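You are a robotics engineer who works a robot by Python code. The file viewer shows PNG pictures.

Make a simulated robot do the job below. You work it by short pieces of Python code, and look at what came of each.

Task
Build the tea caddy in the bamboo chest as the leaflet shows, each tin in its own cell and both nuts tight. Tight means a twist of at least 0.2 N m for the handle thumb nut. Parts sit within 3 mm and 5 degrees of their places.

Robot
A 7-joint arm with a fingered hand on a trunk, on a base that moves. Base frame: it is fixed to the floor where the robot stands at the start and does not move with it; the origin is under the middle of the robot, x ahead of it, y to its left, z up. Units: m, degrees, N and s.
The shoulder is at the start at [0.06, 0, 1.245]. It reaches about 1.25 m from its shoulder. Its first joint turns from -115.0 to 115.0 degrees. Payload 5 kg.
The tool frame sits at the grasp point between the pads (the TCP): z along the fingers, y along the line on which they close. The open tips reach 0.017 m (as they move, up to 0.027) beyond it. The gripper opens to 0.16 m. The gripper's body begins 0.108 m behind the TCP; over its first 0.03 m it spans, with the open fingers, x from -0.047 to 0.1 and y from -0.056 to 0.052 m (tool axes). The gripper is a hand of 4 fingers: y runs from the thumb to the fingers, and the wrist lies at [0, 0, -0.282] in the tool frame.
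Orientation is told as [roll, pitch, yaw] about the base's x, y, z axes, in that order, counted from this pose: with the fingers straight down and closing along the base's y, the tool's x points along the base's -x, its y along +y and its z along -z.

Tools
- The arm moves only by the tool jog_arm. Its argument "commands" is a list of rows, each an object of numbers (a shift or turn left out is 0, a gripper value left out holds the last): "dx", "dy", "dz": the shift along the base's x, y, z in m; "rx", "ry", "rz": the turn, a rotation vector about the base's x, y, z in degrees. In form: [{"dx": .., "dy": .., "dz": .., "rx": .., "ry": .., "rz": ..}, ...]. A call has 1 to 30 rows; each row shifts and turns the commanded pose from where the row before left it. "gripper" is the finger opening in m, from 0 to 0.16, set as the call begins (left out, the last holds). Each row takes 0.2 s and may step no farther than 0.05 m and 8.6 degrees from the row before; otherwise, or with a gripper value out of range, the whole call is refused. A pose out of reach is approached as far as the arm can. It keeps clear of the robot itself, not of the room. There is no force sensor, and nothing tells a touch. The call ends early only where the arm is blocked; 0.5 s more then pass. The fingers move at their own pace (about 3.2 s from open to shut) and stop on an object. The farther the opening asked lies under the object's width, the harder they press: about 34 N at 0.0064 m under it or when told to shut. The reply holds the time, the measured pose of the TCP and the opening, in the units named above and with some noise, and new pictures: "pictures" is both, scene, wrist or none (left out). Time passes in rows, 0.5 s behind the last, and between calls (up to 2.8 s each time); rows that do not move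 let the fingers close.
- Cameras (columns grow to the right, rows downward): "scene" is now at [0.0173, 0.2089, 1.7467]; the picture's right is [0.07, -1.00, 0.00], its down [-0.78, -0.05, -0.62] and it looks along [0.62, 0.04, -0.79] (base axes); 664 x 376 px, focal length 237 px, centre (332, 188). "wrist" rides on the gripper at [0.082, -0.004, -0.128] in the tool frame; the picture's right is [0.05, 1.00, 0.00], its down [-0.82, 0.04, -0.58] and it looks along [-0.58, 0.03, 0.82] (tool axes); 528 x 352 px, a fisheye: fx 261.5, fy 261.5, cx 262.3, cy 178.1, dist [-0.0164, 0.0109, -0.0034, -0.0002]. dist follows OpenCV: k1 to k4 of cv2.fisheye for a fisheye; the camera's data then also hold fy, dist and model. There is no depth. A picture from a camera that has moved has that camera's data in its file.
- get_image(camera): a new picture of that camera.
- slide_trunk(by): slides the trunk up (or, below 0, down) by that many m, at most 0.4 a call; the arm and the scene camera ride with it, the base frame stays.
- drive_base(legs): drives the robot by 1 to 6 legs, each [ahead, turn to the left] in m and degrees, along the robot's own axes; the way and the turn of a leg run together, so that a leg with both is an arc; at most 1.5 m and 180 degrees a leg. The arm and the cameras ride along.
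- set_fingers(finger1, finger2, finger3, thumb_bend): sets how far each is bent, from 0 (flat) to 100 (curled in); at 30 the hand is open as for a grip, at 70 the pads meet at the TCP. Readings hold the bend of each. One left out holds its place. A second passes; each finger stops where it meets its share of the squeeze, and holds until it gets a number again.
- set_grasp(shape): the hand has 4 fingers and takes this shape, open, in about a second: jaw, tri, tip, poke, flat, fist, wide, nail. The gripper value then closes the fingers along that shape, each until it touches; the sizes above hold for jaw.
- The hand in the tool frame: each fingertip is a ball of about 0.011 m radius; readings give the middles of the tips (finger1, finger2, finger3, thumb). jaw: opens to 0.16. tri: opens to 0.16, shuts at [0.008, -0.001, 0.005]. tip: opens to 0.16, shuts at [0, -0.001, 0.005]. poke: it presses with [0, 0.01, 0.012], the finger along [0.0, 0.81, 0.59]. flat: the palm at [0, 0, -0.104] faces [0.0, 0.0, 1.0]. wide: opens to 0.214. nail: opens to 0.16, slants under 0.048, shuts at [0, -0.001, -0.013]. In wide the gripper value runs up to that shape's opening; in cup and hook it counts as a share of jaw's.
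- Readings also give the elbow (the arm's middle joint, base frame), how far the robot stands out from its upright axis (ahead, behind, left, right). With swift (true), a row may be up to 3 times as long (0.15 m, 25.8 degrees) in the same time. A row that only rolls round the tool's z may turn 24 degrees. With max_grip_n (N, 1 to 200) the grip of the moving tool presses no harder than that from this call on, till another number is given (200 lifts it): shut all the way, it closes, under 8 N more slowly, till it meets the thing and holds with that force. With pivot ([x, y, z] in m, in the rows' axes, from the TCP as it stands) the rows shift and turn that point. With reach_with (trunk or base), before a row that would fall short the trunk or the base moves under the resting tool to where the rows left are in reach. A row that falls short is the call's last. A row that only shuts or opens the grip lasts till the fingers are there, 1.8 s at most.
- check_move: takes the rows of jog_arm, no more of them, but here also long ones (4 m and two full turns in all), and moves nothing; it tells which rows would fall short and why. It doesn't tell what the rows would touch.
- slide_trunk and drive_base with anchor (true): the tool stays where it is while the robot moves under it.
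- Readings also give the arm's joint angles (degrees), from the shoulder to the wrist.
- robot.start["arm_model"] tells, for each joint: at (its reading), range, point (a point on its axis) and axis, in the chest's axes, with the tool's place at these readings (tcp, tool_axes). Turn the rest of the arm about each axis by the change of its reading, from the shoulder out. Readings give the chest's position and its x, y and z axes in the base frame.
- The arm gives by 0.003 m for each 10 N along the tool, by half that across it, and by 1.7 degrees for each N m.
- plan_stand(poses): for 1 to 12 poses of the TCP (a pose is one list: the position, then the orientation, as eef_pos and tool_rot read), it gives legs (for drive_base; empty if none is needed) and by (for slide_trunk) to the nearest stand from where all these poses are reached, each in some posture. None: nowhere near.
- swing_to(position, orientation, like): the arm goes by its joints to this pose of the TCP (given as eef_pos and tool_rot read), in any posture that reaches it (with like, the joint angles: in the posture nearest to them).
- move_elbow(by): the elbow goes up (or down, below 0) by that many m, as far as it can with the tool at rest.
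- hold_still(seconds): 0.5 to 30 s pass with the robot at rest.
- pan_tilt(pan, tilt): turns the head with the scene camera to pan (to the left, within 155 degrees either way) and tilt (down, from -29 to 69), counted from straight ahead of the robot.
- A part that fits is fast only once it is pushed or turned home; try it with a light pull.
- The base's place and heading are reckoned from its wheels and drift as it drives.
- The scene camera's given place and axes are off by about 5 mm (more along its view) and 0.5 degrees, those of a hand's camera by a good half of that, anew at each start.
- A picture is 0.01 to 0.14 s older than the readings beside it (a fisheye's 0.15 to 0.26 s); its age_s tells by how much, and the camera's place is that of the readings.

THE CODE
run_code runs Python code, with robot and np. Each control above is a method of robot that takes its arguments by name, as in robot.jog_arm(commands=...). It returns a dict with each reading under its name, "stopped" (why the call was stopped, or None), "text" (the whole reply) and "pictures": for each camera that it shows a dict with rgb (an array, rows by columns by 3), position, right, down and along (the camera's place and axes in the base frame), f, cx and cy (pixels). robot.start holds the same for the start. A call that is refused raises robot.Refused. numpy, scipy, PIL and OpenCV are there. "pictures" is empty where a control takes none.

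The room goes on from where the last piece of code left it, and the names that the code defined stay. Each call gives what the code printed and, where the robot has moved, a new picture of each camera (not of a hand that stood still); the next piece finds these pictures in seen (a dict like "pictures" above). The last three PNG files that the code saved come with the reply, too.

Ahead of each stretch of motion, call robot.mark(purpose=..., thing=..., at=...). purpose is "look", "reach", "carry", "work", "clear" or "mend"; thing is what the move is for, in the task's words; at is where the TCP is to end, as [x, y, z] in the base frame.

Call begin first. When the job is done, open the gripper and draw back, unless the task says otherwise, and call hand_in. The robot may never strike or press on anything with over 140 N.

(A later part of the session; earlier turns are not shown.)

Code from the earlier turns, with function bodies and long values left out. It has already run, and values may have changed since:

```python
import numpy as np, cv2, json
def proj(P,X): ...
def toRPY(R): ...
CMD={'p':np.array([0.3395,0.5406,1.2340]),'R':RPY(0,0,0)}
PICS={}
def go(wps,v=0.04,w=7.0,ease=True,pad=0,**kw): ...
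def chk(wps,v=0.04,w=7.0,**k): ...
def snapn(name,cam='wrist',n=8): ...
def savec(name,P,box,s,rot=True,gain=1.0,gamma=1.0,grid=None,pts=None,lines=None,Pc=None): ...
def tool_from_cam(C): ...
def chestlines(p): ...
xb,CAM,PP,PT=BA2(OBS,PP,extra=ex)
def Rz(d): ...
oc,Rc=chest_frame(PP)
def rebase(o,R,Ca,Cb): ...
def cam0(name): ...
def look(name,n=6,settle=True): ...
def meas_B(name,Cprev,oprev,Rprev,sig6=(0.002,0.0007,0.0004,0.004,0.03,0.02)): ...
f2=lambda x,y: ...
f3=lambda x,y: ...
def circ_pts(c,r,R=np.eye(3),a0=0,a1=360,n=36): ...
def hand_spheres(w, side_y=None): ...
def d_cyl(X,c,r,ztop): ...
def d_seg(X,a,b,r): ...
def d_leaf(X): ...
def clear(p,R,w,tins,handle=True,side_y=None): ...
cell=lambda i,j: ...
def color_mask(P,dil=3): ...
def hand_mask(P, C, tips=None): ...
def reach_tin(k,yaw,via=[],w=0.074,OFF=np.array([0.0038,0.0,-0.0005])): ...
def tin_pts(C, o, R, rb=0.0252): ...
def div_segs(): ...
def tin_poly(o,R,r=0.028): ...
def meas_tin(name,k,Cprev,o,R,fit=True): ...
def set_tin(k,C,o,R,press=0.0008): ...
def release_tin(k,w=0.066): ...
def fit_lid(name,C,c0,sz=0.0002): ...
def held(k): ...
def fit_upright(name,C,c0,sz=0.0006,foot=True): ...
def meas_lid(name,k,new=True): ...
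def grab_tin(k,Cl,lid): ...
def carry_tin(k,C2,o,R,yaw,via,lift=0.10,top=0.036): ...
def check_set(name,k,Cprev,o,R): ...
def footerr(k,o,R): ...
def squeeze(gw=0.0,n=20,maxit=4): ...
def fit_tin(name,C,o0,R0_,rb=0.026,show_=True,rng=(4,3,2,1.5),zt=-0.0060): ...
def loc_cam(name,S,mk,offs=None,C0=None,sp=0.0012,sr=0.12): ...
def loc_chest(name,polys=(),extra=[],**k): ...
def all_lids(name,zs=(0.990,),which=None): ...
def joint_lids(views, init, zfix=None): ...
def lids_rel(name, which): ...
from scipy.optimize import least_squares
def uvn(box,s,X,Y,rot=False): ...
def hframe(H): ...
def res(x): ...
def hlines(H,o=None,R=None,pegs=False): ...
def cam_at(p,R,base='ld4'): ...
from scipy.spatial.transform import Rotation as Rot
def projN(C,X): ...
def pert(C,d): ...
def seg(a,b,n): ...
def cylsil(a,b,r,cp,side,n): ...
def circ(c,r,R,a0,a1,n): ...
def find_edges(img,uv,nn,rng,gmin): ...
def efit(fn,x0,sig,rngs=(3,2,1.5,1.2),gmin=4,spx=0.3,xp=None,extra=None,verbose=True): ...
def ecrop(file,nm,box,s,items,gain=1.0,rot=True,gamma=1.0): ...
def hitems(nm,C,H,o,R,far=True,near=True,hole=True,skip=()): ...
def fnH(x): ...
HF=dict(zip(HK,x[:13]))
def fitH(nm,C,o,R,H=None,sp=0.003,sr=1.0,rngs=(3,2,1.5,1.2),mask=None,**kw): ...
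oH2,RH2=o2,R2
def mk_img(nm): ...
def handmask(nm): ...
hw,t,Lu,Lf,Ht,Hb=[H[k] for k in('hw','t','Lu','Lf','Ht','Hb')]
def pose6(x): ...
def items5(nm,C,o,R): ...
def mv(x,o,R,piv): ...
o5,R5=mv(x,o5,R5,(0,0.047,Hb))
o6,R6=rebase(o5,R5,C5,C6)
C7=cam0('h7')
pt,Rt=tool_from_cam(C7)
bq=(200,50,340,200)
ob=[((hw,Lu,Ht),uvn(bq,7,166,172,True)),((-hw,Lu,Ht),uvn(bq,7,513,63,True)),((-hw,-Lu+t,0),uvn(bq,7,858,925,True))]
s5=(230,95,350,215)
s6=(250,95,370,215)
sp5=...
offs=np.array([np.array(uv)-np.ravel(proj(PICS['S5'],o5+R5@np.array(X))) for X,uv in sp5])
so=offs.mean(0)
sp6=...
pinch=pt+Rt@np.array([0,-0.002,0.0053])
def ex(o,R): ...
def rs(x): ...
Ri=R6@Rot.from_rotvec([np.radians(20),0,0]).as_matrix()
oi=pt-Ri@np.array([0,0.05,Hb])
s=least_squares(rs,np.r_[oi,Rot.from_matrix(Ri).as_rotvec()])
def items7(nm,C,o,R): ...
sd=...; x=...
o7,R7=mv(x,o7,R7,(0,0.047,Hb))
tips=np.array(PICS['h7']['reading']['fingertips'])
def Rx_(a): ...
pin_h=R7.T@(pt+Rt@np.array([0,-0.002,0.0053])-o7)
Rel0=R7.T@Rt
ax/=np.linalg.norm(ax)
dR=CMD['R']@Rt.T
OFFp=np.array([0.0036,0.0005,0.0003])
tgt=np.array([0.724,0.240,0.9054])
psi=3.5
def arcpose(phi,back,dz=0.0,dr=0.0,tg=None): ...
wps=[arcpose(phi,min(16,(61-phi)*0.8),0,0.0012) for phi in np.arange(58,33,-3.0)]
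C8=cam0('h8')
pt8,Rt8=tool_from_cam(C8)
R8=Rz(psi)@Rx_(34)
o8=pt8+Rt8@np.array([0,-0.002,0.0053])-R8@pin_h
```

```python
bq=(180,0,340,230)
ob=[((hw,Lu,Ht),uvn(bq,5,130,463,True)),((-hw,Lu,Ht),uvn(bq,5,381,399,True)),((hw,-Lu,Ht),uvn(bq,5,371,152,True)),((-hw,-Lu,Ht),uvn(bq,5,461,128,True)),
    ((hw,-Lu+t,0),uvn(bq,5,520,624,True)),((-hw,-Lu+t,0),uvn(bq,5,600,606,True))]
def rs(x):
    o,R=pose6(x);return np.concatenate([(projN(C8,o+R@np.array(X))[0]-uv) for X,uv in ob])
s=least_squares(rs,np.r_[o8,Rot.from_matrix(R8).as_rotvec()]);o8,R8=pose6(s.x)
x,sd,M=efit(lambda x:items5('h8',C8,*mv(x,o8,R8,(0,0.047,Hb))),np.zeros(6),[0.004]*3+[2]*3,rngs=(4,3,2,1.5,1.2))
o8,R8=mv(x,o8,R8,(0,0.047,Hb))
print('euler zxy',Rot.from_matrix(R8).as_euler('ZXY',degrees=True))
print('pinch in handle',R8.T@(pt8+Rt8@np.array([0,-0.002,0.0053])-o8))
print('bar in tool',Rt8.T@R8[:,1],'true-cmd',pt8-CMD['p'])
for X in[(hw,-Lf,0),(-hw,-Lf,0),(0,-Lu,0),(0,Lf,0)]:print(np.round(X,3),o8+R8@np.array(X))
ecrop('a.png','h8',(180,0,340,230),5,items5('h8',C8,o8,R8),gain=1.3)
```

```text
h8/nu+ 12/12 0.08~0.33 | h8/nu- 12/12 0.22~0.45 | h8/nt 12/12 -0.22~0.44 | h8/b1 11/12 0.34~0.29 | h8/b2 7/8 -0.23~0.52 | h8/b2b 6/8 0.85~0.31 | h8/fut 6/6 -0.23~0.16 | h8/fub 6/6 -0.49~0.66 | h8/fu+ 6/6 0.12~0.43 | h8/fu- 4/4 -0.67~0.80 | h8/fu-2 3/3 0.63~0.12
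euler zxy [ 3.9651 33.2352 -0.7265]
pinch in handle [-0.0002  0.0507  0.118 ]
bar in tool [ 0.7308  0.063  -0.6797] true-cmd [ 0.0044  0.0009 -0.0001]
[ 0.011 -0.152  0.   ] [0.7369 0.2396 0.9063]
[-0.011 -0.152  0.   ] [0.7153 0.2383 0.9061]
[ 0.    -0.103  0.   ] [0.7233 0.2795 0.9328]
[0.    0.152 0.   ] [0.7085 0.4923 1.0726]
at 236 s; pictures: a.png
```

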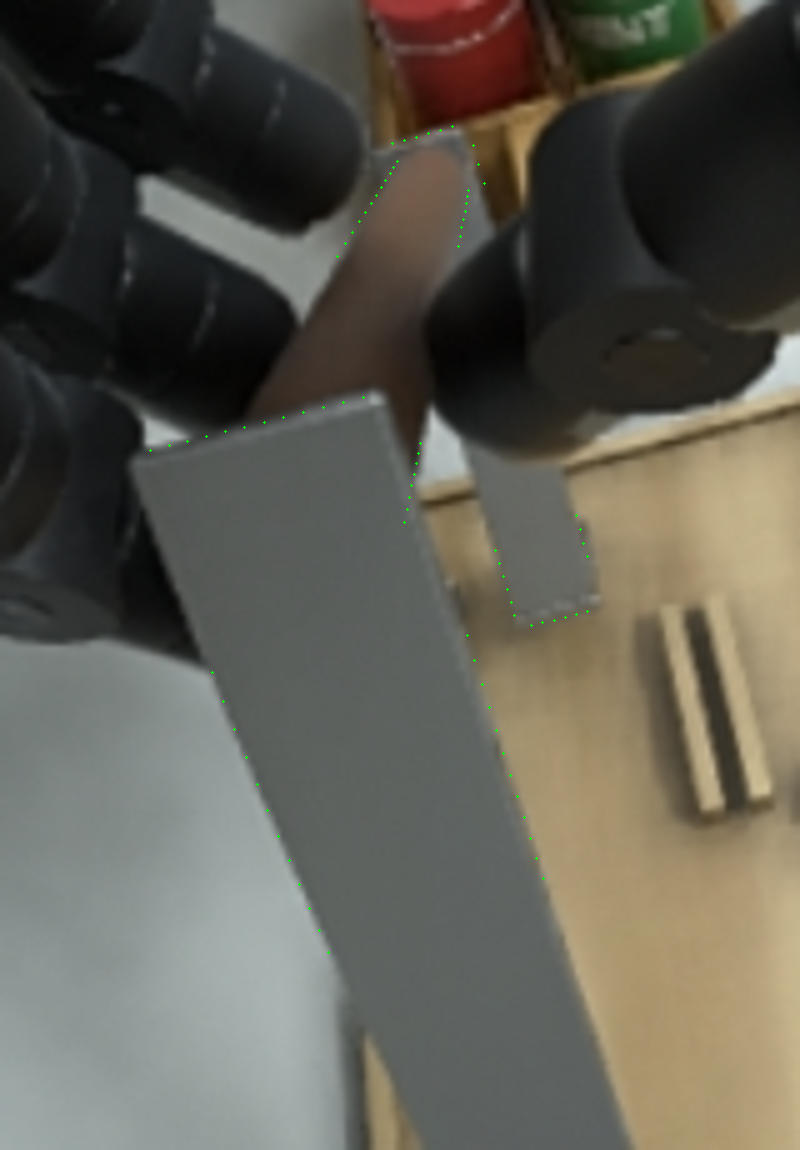

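```python
pin_h=R8.T@(pt8+Rt8@np.array([0,-0.002,0.0053])-o8);Rel0=R8.T@Rt8;dR=CMD['R']@Rt8.T;OFFp=pt8-CMD['p']
tgt=np.array([0.7261,0.239,0.9058]);psi=3.9
wps=[arcpose(phi,0,-0.0008*(1-phi/33),0.0) for phi in np.arange(30,-0.1,-3.0)]
r=go(wps,v=0.012,w=3)
look('h9')
C9=cam0('h9');pt9,Rt9=tool_from_cam(C9)
o9,R9=rebase(o8,R8,C8,C9)
x,sd,M=efit(lambda x:items5('h9',C9,*mv(x,o9,R9,(0,0.047,Hb))),np.zeros(6),[0.002]*3+[1]*3,rngs=(4,3,2,1.5,1.2))
o9,R9=mv(x,o9,R9,(0,0.047,Hb))
print('euler zxy',Rot.from_matrix(R9).as_euler('ZXY',degrees=True))
for X in[(hw,-Lf,0),(-hw,-Lf,0),(0,Lf,0)]:print(np.round(X,3),o9+R9@np.array(X))
ecrop('a.png','h9',(180,0,340,230),5,items5('h9',C9,o9,R9),gain=1.3)
snapn('S9','scene',8)
savec('b.png',PICS['S9'],(230,95,350,215),8,rot=False,gain=1.3)
```

```text
t 238.7 pos [0.7089, 0.4466, 1.029] rot [25.3, -41.4, -99.5] w 0.0113 | err mm [1.  2.8 1.7] | q [-58.4, 60.4, -18.4, 68.4, -28.8, 73.7, 59.8] | stopped None
h9/nu+ 11/12 0.24~0.29 | h9/nu- 11/12 0.09~0.62 | h9/nt 12/12 -0.09~0.28 | h9/b1 12/12 0.20~0.32 | h9/b2 8/8 0.02~0.32 | h9/b2b 4/8 1.42~0.16 | h9/fut 6/6 0.16~0.17 | h9/fub 6/6 -0.48~0.15 | h9/fu+ 6/6 0.03~0.13 | h9/fu- 4/4 -0.04~0.53 | h9/fu-2 3/3 0.51~0.24
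euler zxy [ 4.0328  0.4524 -0.468 ]
[ 0.011 -0.152  0.   ] [0.7395 0.2384 0.9048]
[-0.011 -0.152  0.   ] [0.7179 0.2368 0.9046]
[0.    0.152 0.   ] [0.7073 0.5405 0.9071]
at 239 s; pictures: scene, wrist, a.png, b.png
```

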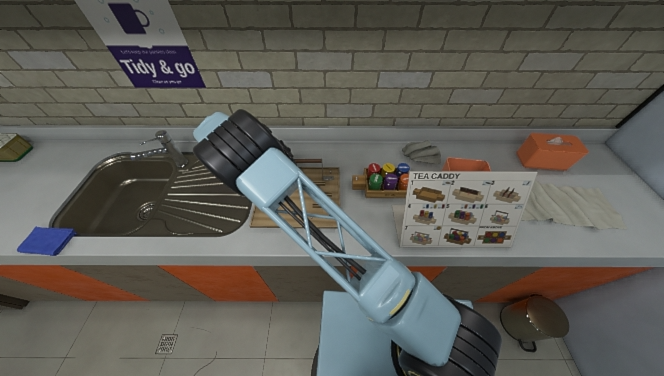

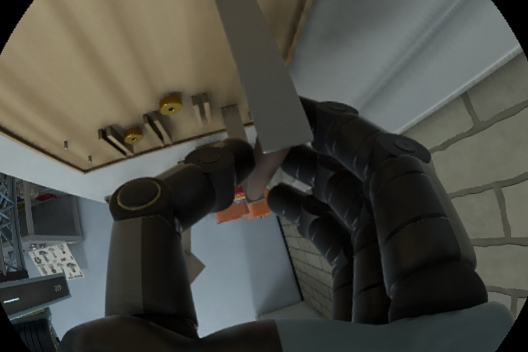

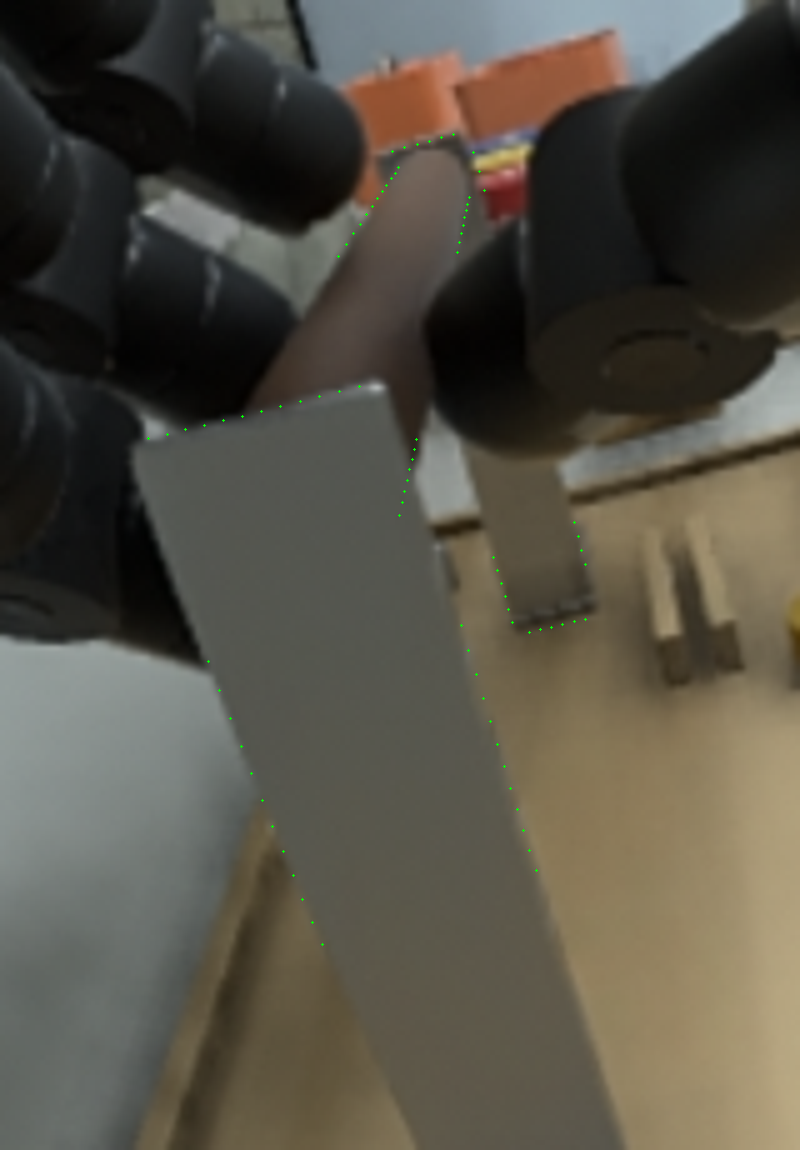

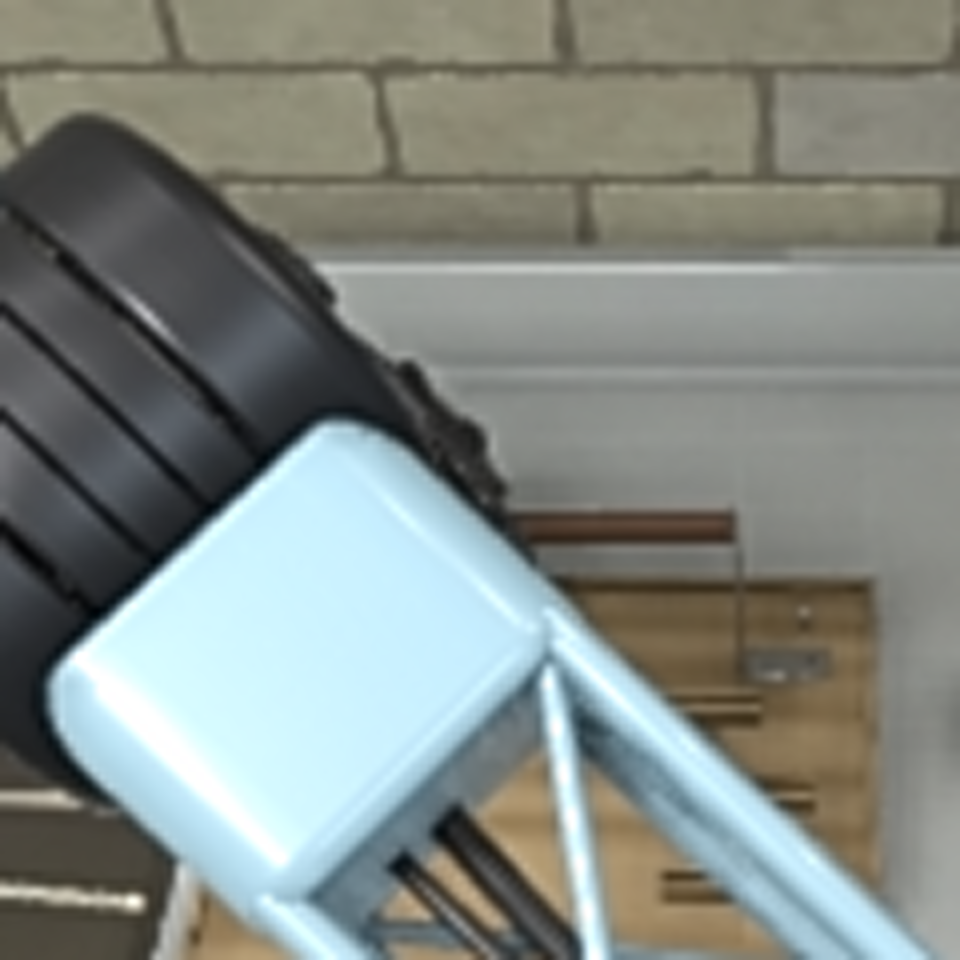

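```python
Xs,rs_=hand_spheres(0.0)
sel=(np.abs(Xs[:,0]+0.03)<0.005)&(Xs[:,1]>0)&(Xs[:,2]>-0.05)
print(np.round(np.c_[Xs[sel],rs_[sel]],4))
at_=np.array([0,0.996,0.09]);at_/=np.linalg.norm(at_)
for th in(30,34,38,42,46):
    b=np.cos(np.radians(th))*np.array([1,0,0])+np.sin(np.radians(th))*np.cross([1,0,0],at_)
    d=Xs[sel]-np.array([0,-0.002,0.0053]);dd=np.linalg.norm(d-np.outer(d@b,b),axis=1)-rs_[sel]-0.009
    print(th,np.round(b,3),round(dd.min()*1000,1))
def relgrip(th,beta):
    # tool axes in the handle frame
    b=np.cos(np.radians(th))*np.array([1,0,0])+np.sin(np.radians(th))*np.cross([1,0,0],at_)
    T=np.stack([at_,b,np.cross(at_,b)],1)
    ah=np.array([np.cos(np.radians(beta)),0,np.sin(np.radians(beta))]);bh=np.array([0,1.,0])
    Hm=np.stack([ah,bh,np.cross(ah,bh)],1)
    return Hm@T.T
print(np.degrees(Rot.from_matrix(relgrip(-43,14.5)@(R9.T@Rt9).T).as_rotvec()))
for beta in(15,20,-20):
    Rr=Rc@relgrip(40,beta);pp=oc+Rc@np.array([0,0.018,Hb])-Rr@np.array([0,-0.002,0.0053])
    C=cam_at(pp,Rr,'h9')
    print(beta,toRPY(Rr),clear(pp,Rr,0.014,{},False),clear(pp,Rr,0.05,{},False),clear(pp+[0,0,0.06],Rr,0.05,{},False),'cam',Rc.T@(C['position']-oc))
    if beta>0: savec('ab'[beta>15]+'.png',PICS['h3'],(100,0,440,352),3,lines=hlines(HF,oc+[0,0,0.0],Rc)+chestlines(PP),Pc=C,gain=1.3)
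```

```text
[[-0.03    0.0105  0.0065  0.0105]
 [-0.03    0.0147  0.0004  0.0105]
 [-0.03    0.019  -0.0058  0.0105]
 [-0.03    0.0232 -0.0119  0.0105]
 [-0.03    0.0274 -0.018   0.0105]
 [-0.03    0.0274 -0.018   0.013 ]
 [-0.03    0.0321 -0.0263  0.013 ]
 [-0.03    0.0368 -0.0346  0.013 ]
 [-0.03    0.0416 -0.0428  0.013 ]]
30 [ 0.866 -0.045  0.498] -0.7
34 [ 0.829 -0.05   0.557] 0.4
38 [ 0.788 -0.055  0.613] 1.5
42 [ 0.743 -0.06   0.666] 2.8
46 [ 0.695 -0.065  0.716] 4.0
[ 0.7324  0.0241 -0.0489]
15 [ 24.4423  38.3808 -74.2483] (44, 'leaf') (44, 'leaf') (57, 'leaf') cam [-0.0563 -0.0054  0.2602]
20 [ 30.5771  37.1586 -70.4883] (32, 'leaf') (32, 'leaf') (55, 'leaf') cam [-0.0685 -0.0054  0.2548]
-20 [ -20.2505   37.1586 -102.5141] (97, 'leaf') (88, 'leaf') (84, 'leaf') cam [ 0.0358 -0.0054  0.2667]
at 239 s; pictures: a.png, b.png
```

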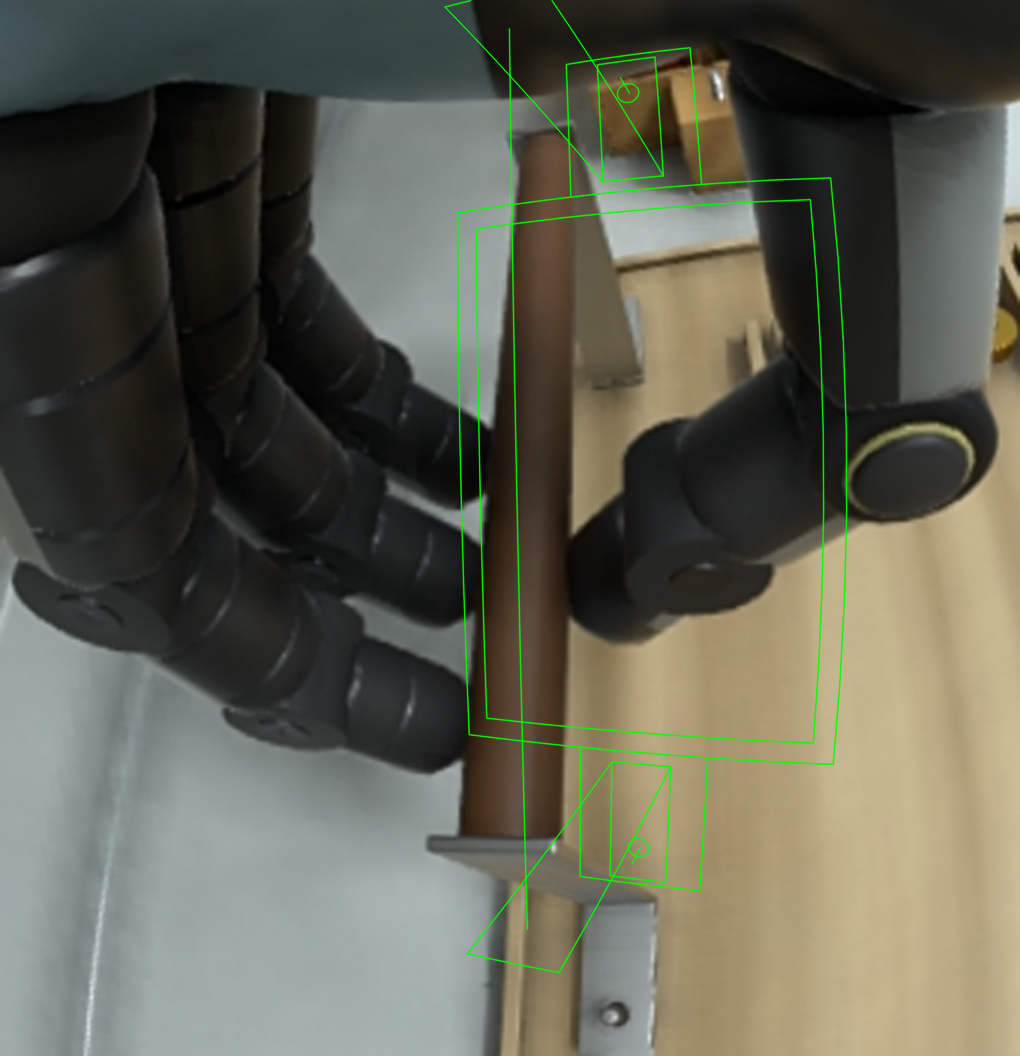

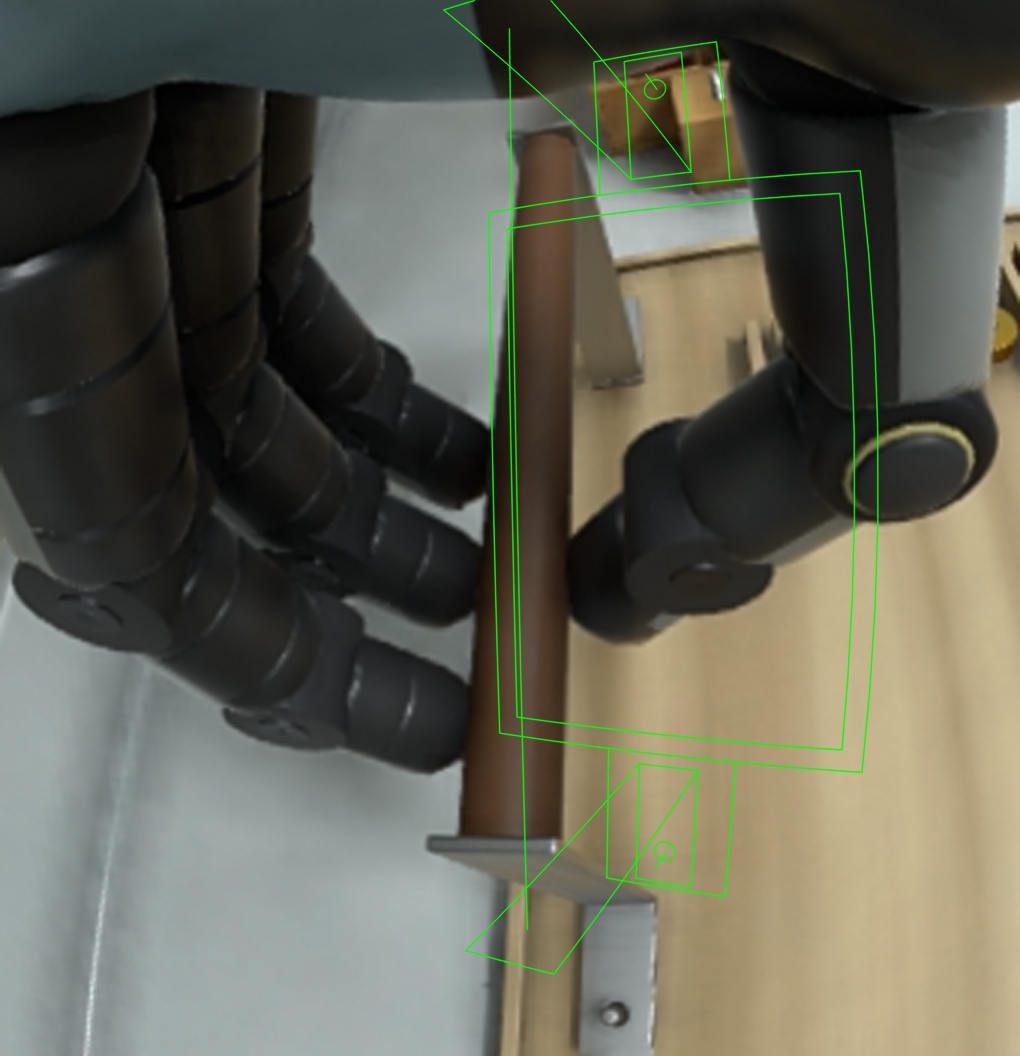

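```python
o_s=o9.copy();o_s[2]=0.9056;R_s=Rz(4.0)
PIN=np.array([0,-0.002,0.0053])
def grippose(th,beta,g,o=None,R=None,off=None,dz=0):
    o=o_s if o is None else o;R=R_s if R is None else R;off=np.array([0.004,0.0008,0.0]) if off is None else off
    Rr=R@relgrip(th,beta);return o+R@np.array([0,g,Hb+dz])-Rr@PIN-off,Rr
def dhandle(p,R,w,o,Rh_):
    X,r=hand_spheres(w);X=(p+X@R.T-o)@Rh_
    db=np.hypot(np.hypot(X[:,0],X[:,2]-Hb),np.maximum(np.abs(X[:,1])-Lu,0))-0.009-r
    q=np.abs(np.c_[X[:,0],np.abs(X[:,1])-Lu+0.0013,X[:,2]-Ht/2])-[hw,0.0015,Ht/2]
    du=np.linalg.norm(np.maximum(q,0),axis=1)-r
    return round(db.min()*1000,1),round(du.min()*1000,1)
ths=np.linspace(-43,35,14)[1:]
wps=[grippose(th,14.5+3.5*(th+43)/78,0.051-0.036*(th+43)/78) for th in ths]
for (p,R),th in list(zip(wps,ths))[::2]: print(round(th),p,dhandle(p+[0.004,0.0008,0],R,0.045,o_s,R_s))
print(CMD['p'],dhandle(pt9,Rt9,0.045,o_s,R_s))
chk(wps)
```

```text
-37 [0.7107 0.4397 1.0277] (np.float64(11.5), np.float64(20.6))
-25 [0.711  0.4331 1.0282] (np.float64(11.5), np.float64(24.4))
-13 [0.7113 0.4265 1.0286] (np.float64(11.5), np.float64(30.1))
-1 [0.7117 0.4199 1.0287] (np.float64(11.5), np.float64(34.3))
11 [0.7121 0.4132 1.0286] (np.float64(11.5), np.float64(39.8))
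23 [0.7126 0.4066 1.0283] (np.float64(11.5), np.float64(47.3))
35 [0.7132 0.4001 1.0278] (np.float64(11.5), np.float64(56.5))
[0.7079 0.4438 1.0273] (np.float64(12.7), np.float64(18.8))
7 every row is in reach
fingertips at the last pose, as now bent (base frame): [[0.717, 0.429, 1.045], [0.73, 0.406, 1.03], [0.731, 0.381, 1.012], [0.696, 0.404, 1.018]]
at 239 s; pictures: scene, wrist
```

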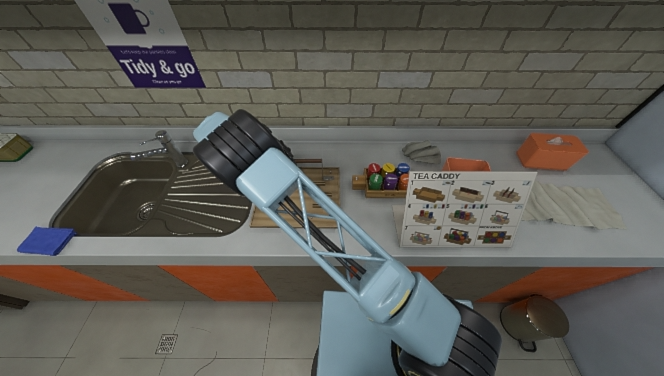

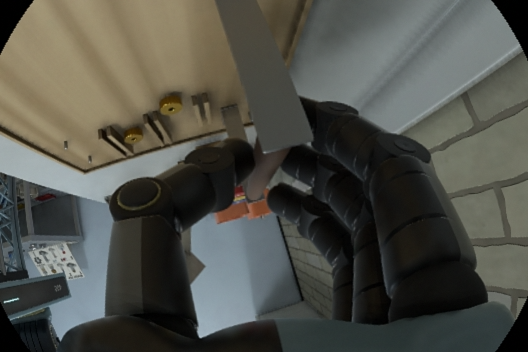

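```python
robot.mark(purpose='mend',thing='handle',at=wps[-1][0].tolist())
r=go([(CMD['p']+[0,0,-0.001],None)],v=0.002,ease=False,pad=4,gripper=0.034)
look('h10')
C10=cam0('h10')
ecrop('a.png','h10',(180,0,340,230),5,items5('h10',C10,o_s,R_s),gain=1.3)
print(PICS['h10']['reading']['text'][:260])
```

```text
t 241.3 pos [0.7081, 0.4463, 1.0268] rot [25.2, -41.4, -99.5] w 0.0332 | err mm [0.2 2.5 0.5] | q [-58.4, 60.4, -18.4, 68.4, -28.8, 73.6, 59.9] | stopped None
time: 241.8
eef_pos: [0.708, 0.4464, 1.0268]
tool_rot: [25.2, -41.4, -99.5]
width: 0.0332
shape: jaw
bend: [62.0, 61.0, 62.0, 62.0]
fingertips: [[0.0294, 0.0265, 0.0071], [0.0, 0.0282, 0.0068], [-0.0301, 0.028, 0.0059], [0.0003, -0.0293, 0.0042]]
joint angles:
at 242 s; pictures: scene, wrist, a.png
```

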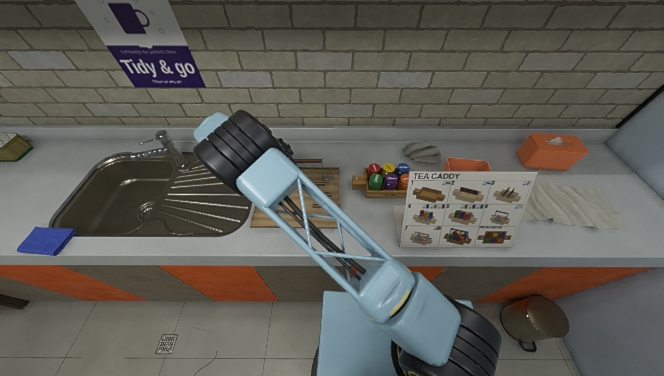

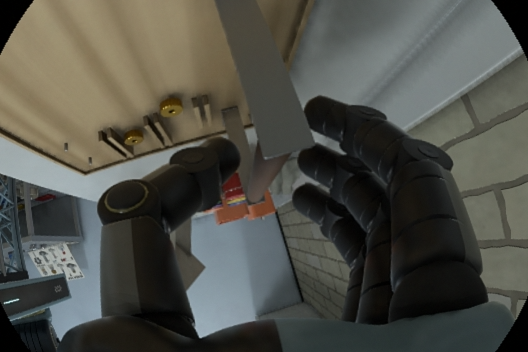

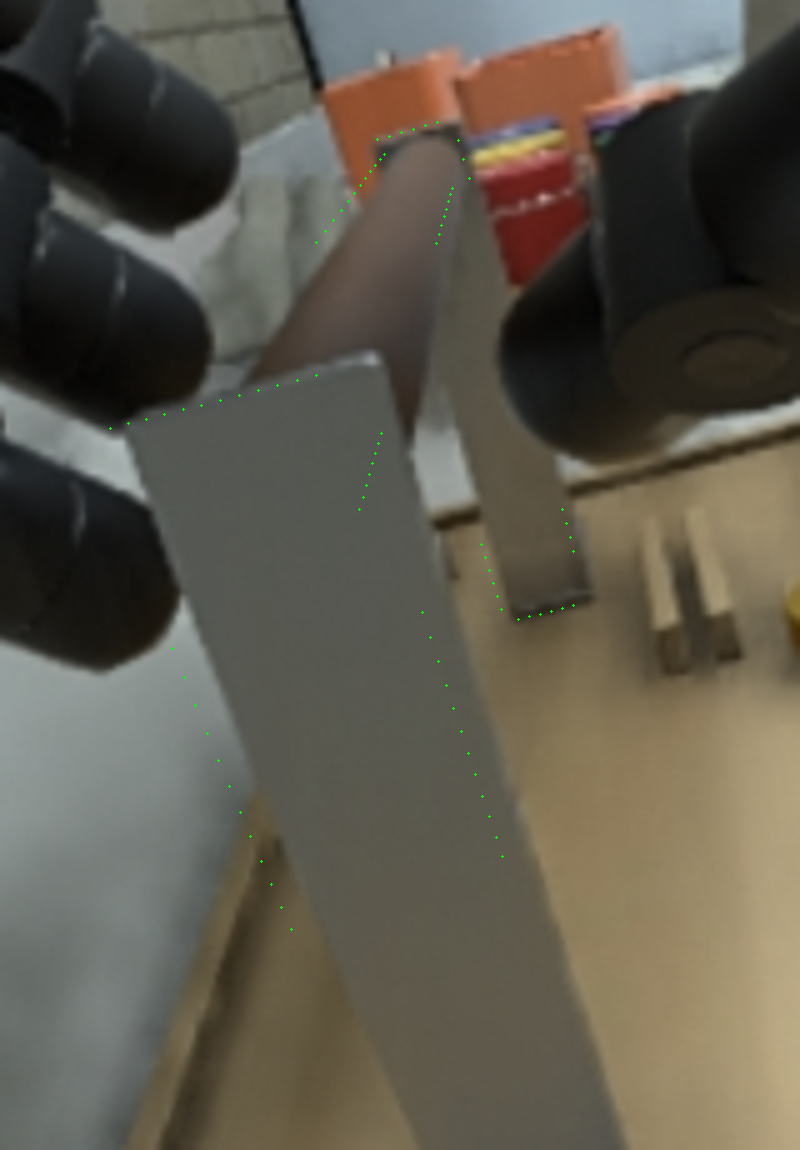

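```python
o_s[0]-=0.002
wps=[grippose(th,14.5+3.5*(th+43)/78,0.051-0.036*(th+43)/78) for th in ths]
r=go(wps,v=0.012,w=6,gripper=0.048)
look('h11')
C11=cam0('h11')
savec('a.png',PICS['h11'],(100,0,440,352),3,lines=hlines(HF,o_s,R_s),Pc=C11,gain=1.3)
```

```text
t 245.5 pos [0.7119, 0.402, 1.0275] rot [26.8, 32.9, -73.9] w 0.0475 | err mm [ 0.7  1.9 -0.3] | q [10.7, 47.1, 43.6, 111.3, -13.0, 0.7, 18.8] | stopped None
at 246 s; pictures: scene, wrist, a.png
```

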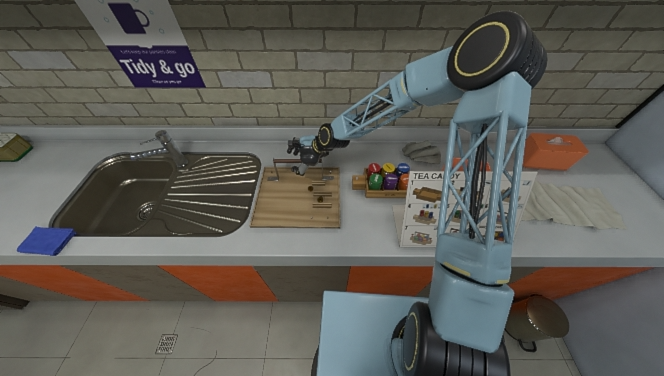

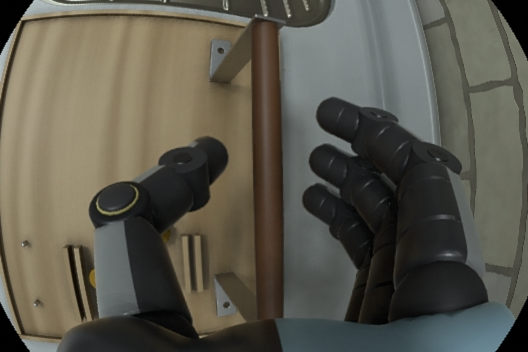

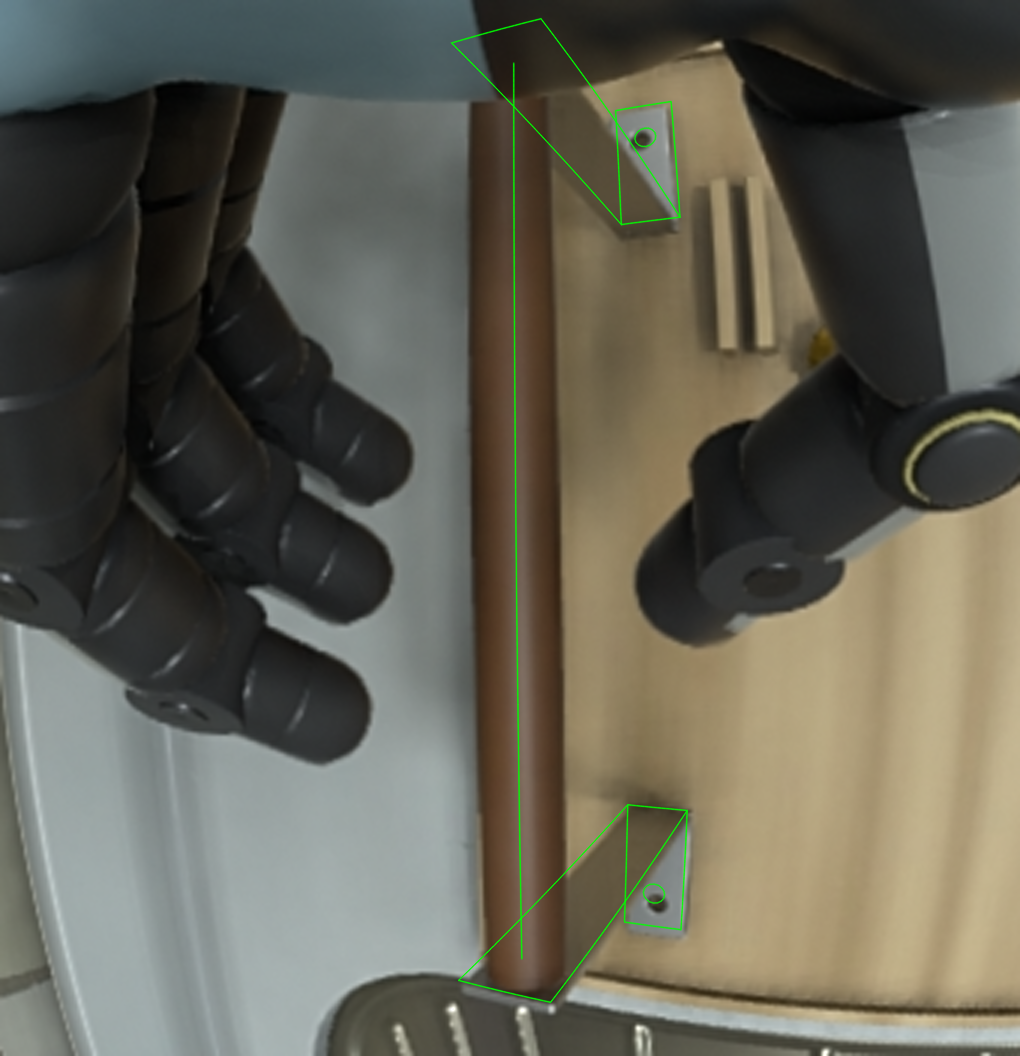

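```python
print(PICS['h11']['reading']['text'][200:420])
ecrop('a.png','h11',(195,5,295,100),11,[],gain=1.4)
ecrop('b.png','h11',(200,250,300,340),11,[],gain=1.4)
```

```text
0307, 0.0348, 0.0061], [0.0002, -0.0366, 0.0048]]
joint angles: [10.9, 47.2, 43.8, 111.3, -13.0, 0.7, 18.7]
elbow: [0.4464, -0.045, 1.5597]
trunk travel left (down, up): [-0.6, 0.39]
robot x, y, heading: [0.0024, -0.0001
at 246 s; pictures: a.png, b.png
```

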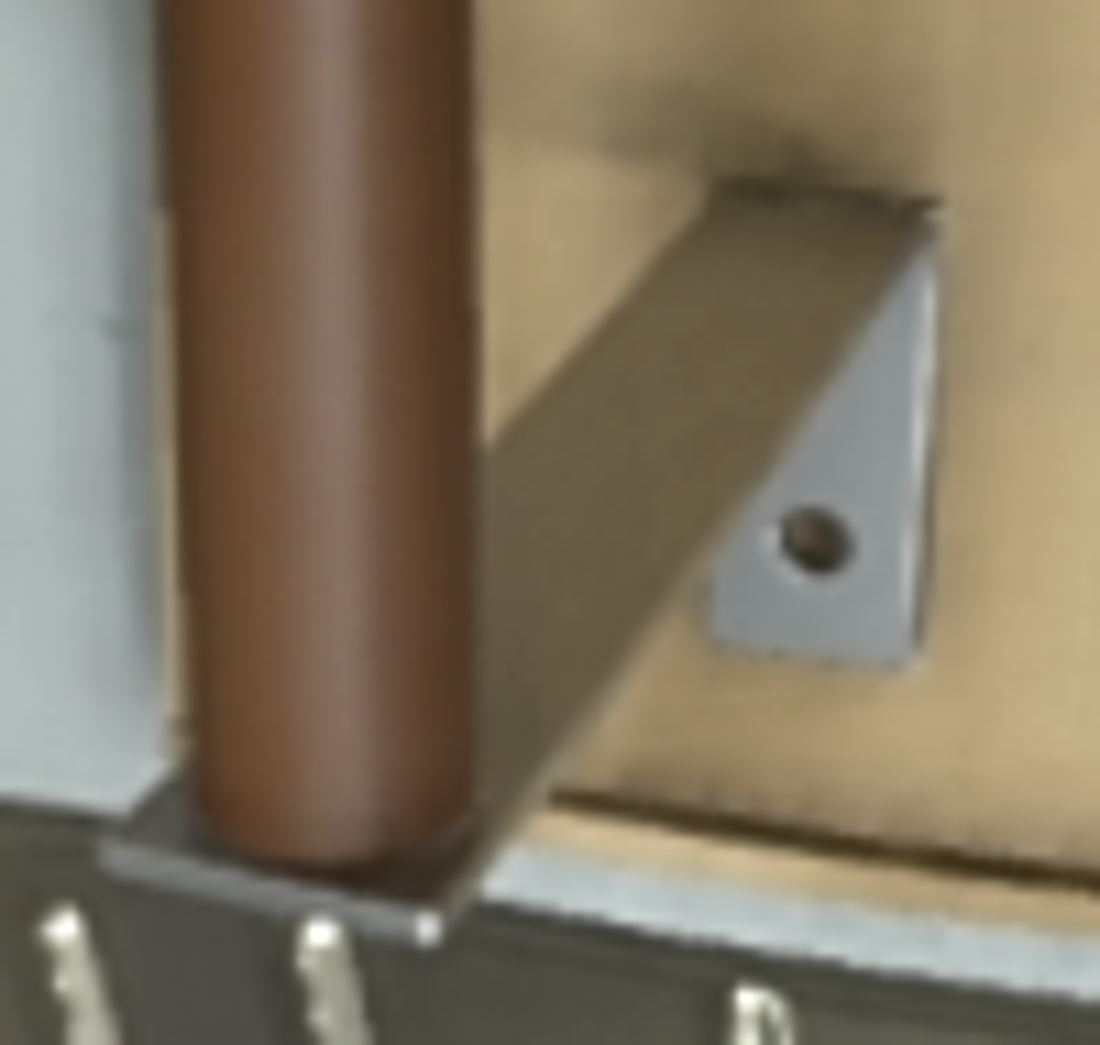

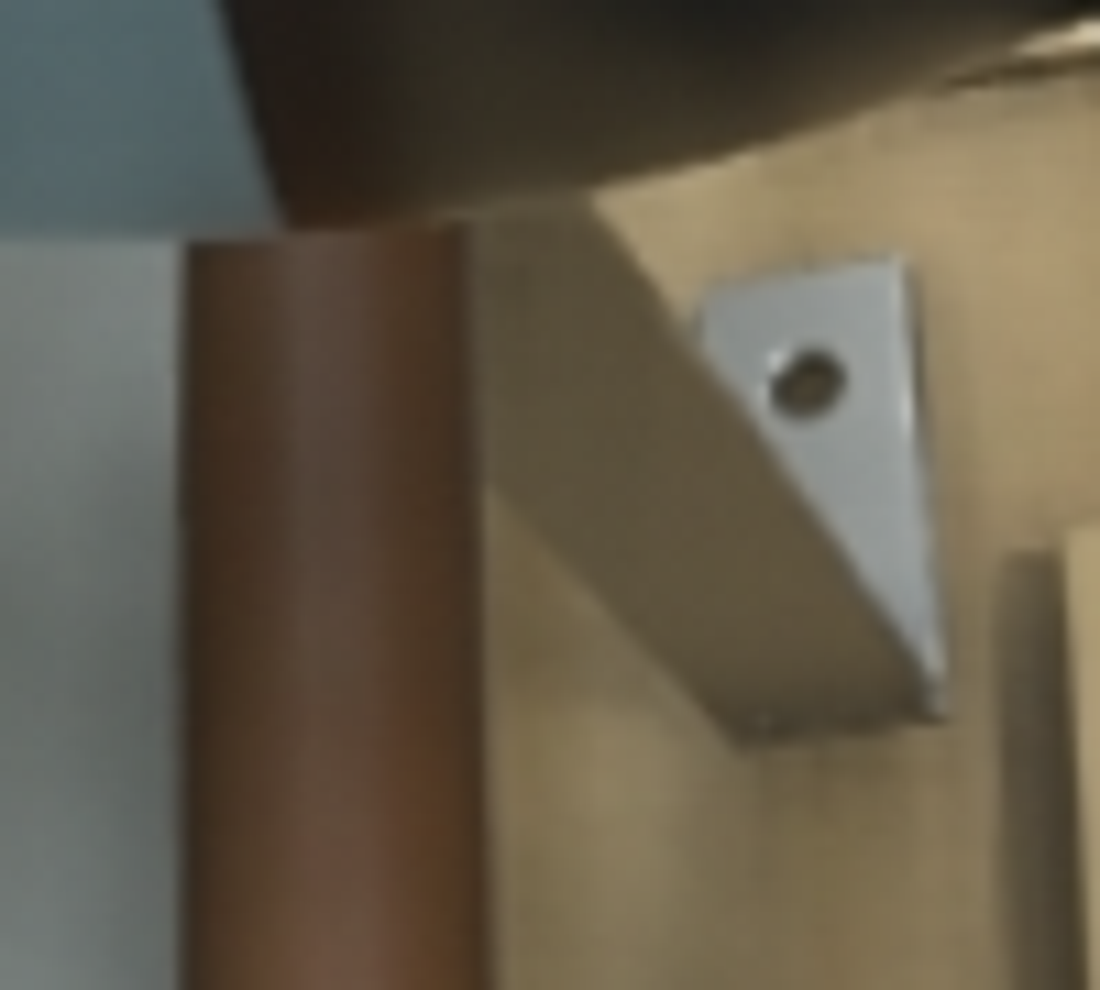

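```python
def hitems2(nm,C,H,o,R,skip=()):
    cp=R.T@(C['position']-o);hw,t,Lu,Lf,Ht,Hb,rb,Lh=[H[k] for k in('hw','t','Lu','Lf','Ht','Hb','rb','Lh')]
    it={}
    for sg,k in((1,'n'),(-1,'f')):
        it[k+'f-']=seg((-hw,sg*(Lu+0.004),0),(-hw,sg*(Lf-0.002),0),12)
        it[k+'fe']=seg((-hw+0.002,sg*Lf,t),(hw-0.003,sg*Lf,t),8)
        it[k+'hole']=circ((0,sg*Lh,t),H['rh'],np.eye(3),0,360,16)
        it[k+'ub']=seg((-hw+0.002,sg*(Lu-t),0),(hw-0.002,sg*(Lu-t),0),8)
        it[k+'u+']=seg((hw,sg*(Lu-t),0.004),(hw,sg*(Lu-t),0.05),10)
        it[k+'u-']=seg((-hw,sg*Lu,0.02),(-hw,sg*Lu,0.072 if sg<0 else 0.09),12)
    it['nt']=seg((-hw+0.003,Lu,Ht),(hw-0.002,Lu,Ht),8)
    it['b1']=cylsil((0,-0.07,Hb),(0,0.09,Hb),rb,cp,1,40)
    it['b2']=cylsil((0,-0.07,Hb),(0,0.09,Hb),rb,cp,-1,40)
    return [(nm,C,o+X@R.T,T@R.T,k) for k,(X,T) in it.items() if k not in skip]
DK=['t','hw','Lf','Lu','Ht','Hb','rb','Lh','rh']
C1=cam0('h1');C2=cam0('h2')
oh,Rh=hframe(HF)
def fnJ(x):
    H=dict(zip(DK,x[:9]))
    it=hitems2('h11',C11,H,*mv(x[9:15],o_s,R_s,(0,0,0)))
    it+=hitems('h1',C1,H,*mv(x[15:21],oh,Rh,(0,0,0)),hole=False,skip=('nt+',))
    it+=hitems('h2',C2,H,*mv(x[21:27],oH2,RH2,(0,0,0)),hole=False,skip=('nt+','nfe'))
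    return it
x0=np.r_[[HF[k] for k in DK],np.zeros(18)];x0[8]=0.0035;x0[10]=0.002
sg=[0.0004,0.0005,0.003,0.003,0.003,0.003,0.0005,0.002,0.0003]+[0.004,0.004,0.001,0.4,0.4,1]*3
x,sd,M=efit(fnJ,x0,sg,rngs=(4,3,2,1.5,1.2,1.2))
HG=dict(zip(DK,x[:9]));print({k:(round(float(v),4),round(float(s),4)) for k,v,s in zip(DK,x,sd)});print(np.round(x[9:].reshape(3,6),4))
o11,R11=mv(x[9:15],o_s,R_s,(0,0,0))
pt,Rt=tool_from_cam(C11)
q=R11.T@(pt+Rt@PIN-o11);print('pinch in handle',q-[0,0,HG['Hb']],'bar in tool',Rt.T@R11[:,1],(Rt.T@R11[:,1])@at_)
ecrop('a.png','h11',(195,5,295,100),11,fnJ(x),gain=1.4)
ecrop('b.png','h11',(200,250,300,340),11,fnJ(x),gain=1.4)
```

```text
h11/nf- 12/12 -0.46~0.37 | h11/nfe 8/8 -0.08~0.17 | h11/nhole 16/16 0.03~0.11 | h11/nub 8/8 0.27~0.58 | h11/nu+ 10/10 0.50~0.23 | h11/nu- 12/12 0.08~0.36 | h11/ff- 12/12 0.22~0.24 | h11/ffe 8/8 -0.13~0.08 | h11/fhole 16/16 -0.01~0.21 | h11/fub 8/8 0.17~0.11 | h11/fu+ 10/10 -0.12~0.06 | h11/fu- 12/12 0.02~0.11 | h11/nt 8/8 -0.18~0.04 | h11/b1 40/40 -0.04~0.22 | h11/b2 40/40 0.03~0.17 | h1/nf+ 14/14 -0.01~0.14 | h1/nf- 14/14 0.06~0.28 | h1/nfe 8/8 -0.21~0.23 | h1/nti 10/10 0.02~0.16 | h1/nu+ 13/14 0.12~0.29 | h1/b1 40/40 -0.00~0.18 | h1/b2 40/40 -0.02~0.28 | h1/fu- 17/18 -0.01~0.23 | h1/fu+ 6/6 0.37~0.20 | h1/fut 6/6 -0.62~0.48 | h1/fub 6/6 0.28~0.19 | h1/ff- 8/8 -0.30~0.48 | h1/ffe 3/3 -0.15~0.10 | h2/nf+ 14/14 -0.14~0.16 | h2/nf- 14/14 0.06~0.41 | h2/nti 10/10 0.07~0.36 | h2/nu+ 14/14 -0.03~0.21 | h2/b1 40/40 0.02~0.17 | h2/b2 39/40 -0.02~0.38 | h2/fu- 18/18 -0.01~0.28 | h2/fu+ 6/6 0.27~0.12 | h2/fut 6/6 -0.16~0.49 | h2/fub 6/6 0.16~0.14 | h2/ff- 8/8 -0.38~0.41 | h2/ffe 3/3 -0.49~0.29
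{'t': (0.0028, 0.0001), 'hw': (0.0106, 0.0), 'Lf': (0.1524, 0.0003), 'Lu': (0.1036, 0.0002), 'Ht': (0.1254, 0.0003), 'Hb': (0.1163, 0.0004), 'rb': (0.0089, 0.0), 'Lh': (0.1391, 0.0003), 'rh': (0.0037, 0.0001)}
[[-0.0004  0.0027 -0.0003  0.5122  0.3297  0.9071]
 [-0.0001 -0.0005 -0.0001 -0.0784  0.2937 -0.0569]
 [-0.0001 -0.0003  0.0006  0.009   0.1288 -0.0062]]
pinch in handle [-0.0005  0.013   0.001 ] bar in tool [ 0.8275 -0.0612  0.5581] -0.010709300489506019
at 246 s; pictures: a.png, b.png
```

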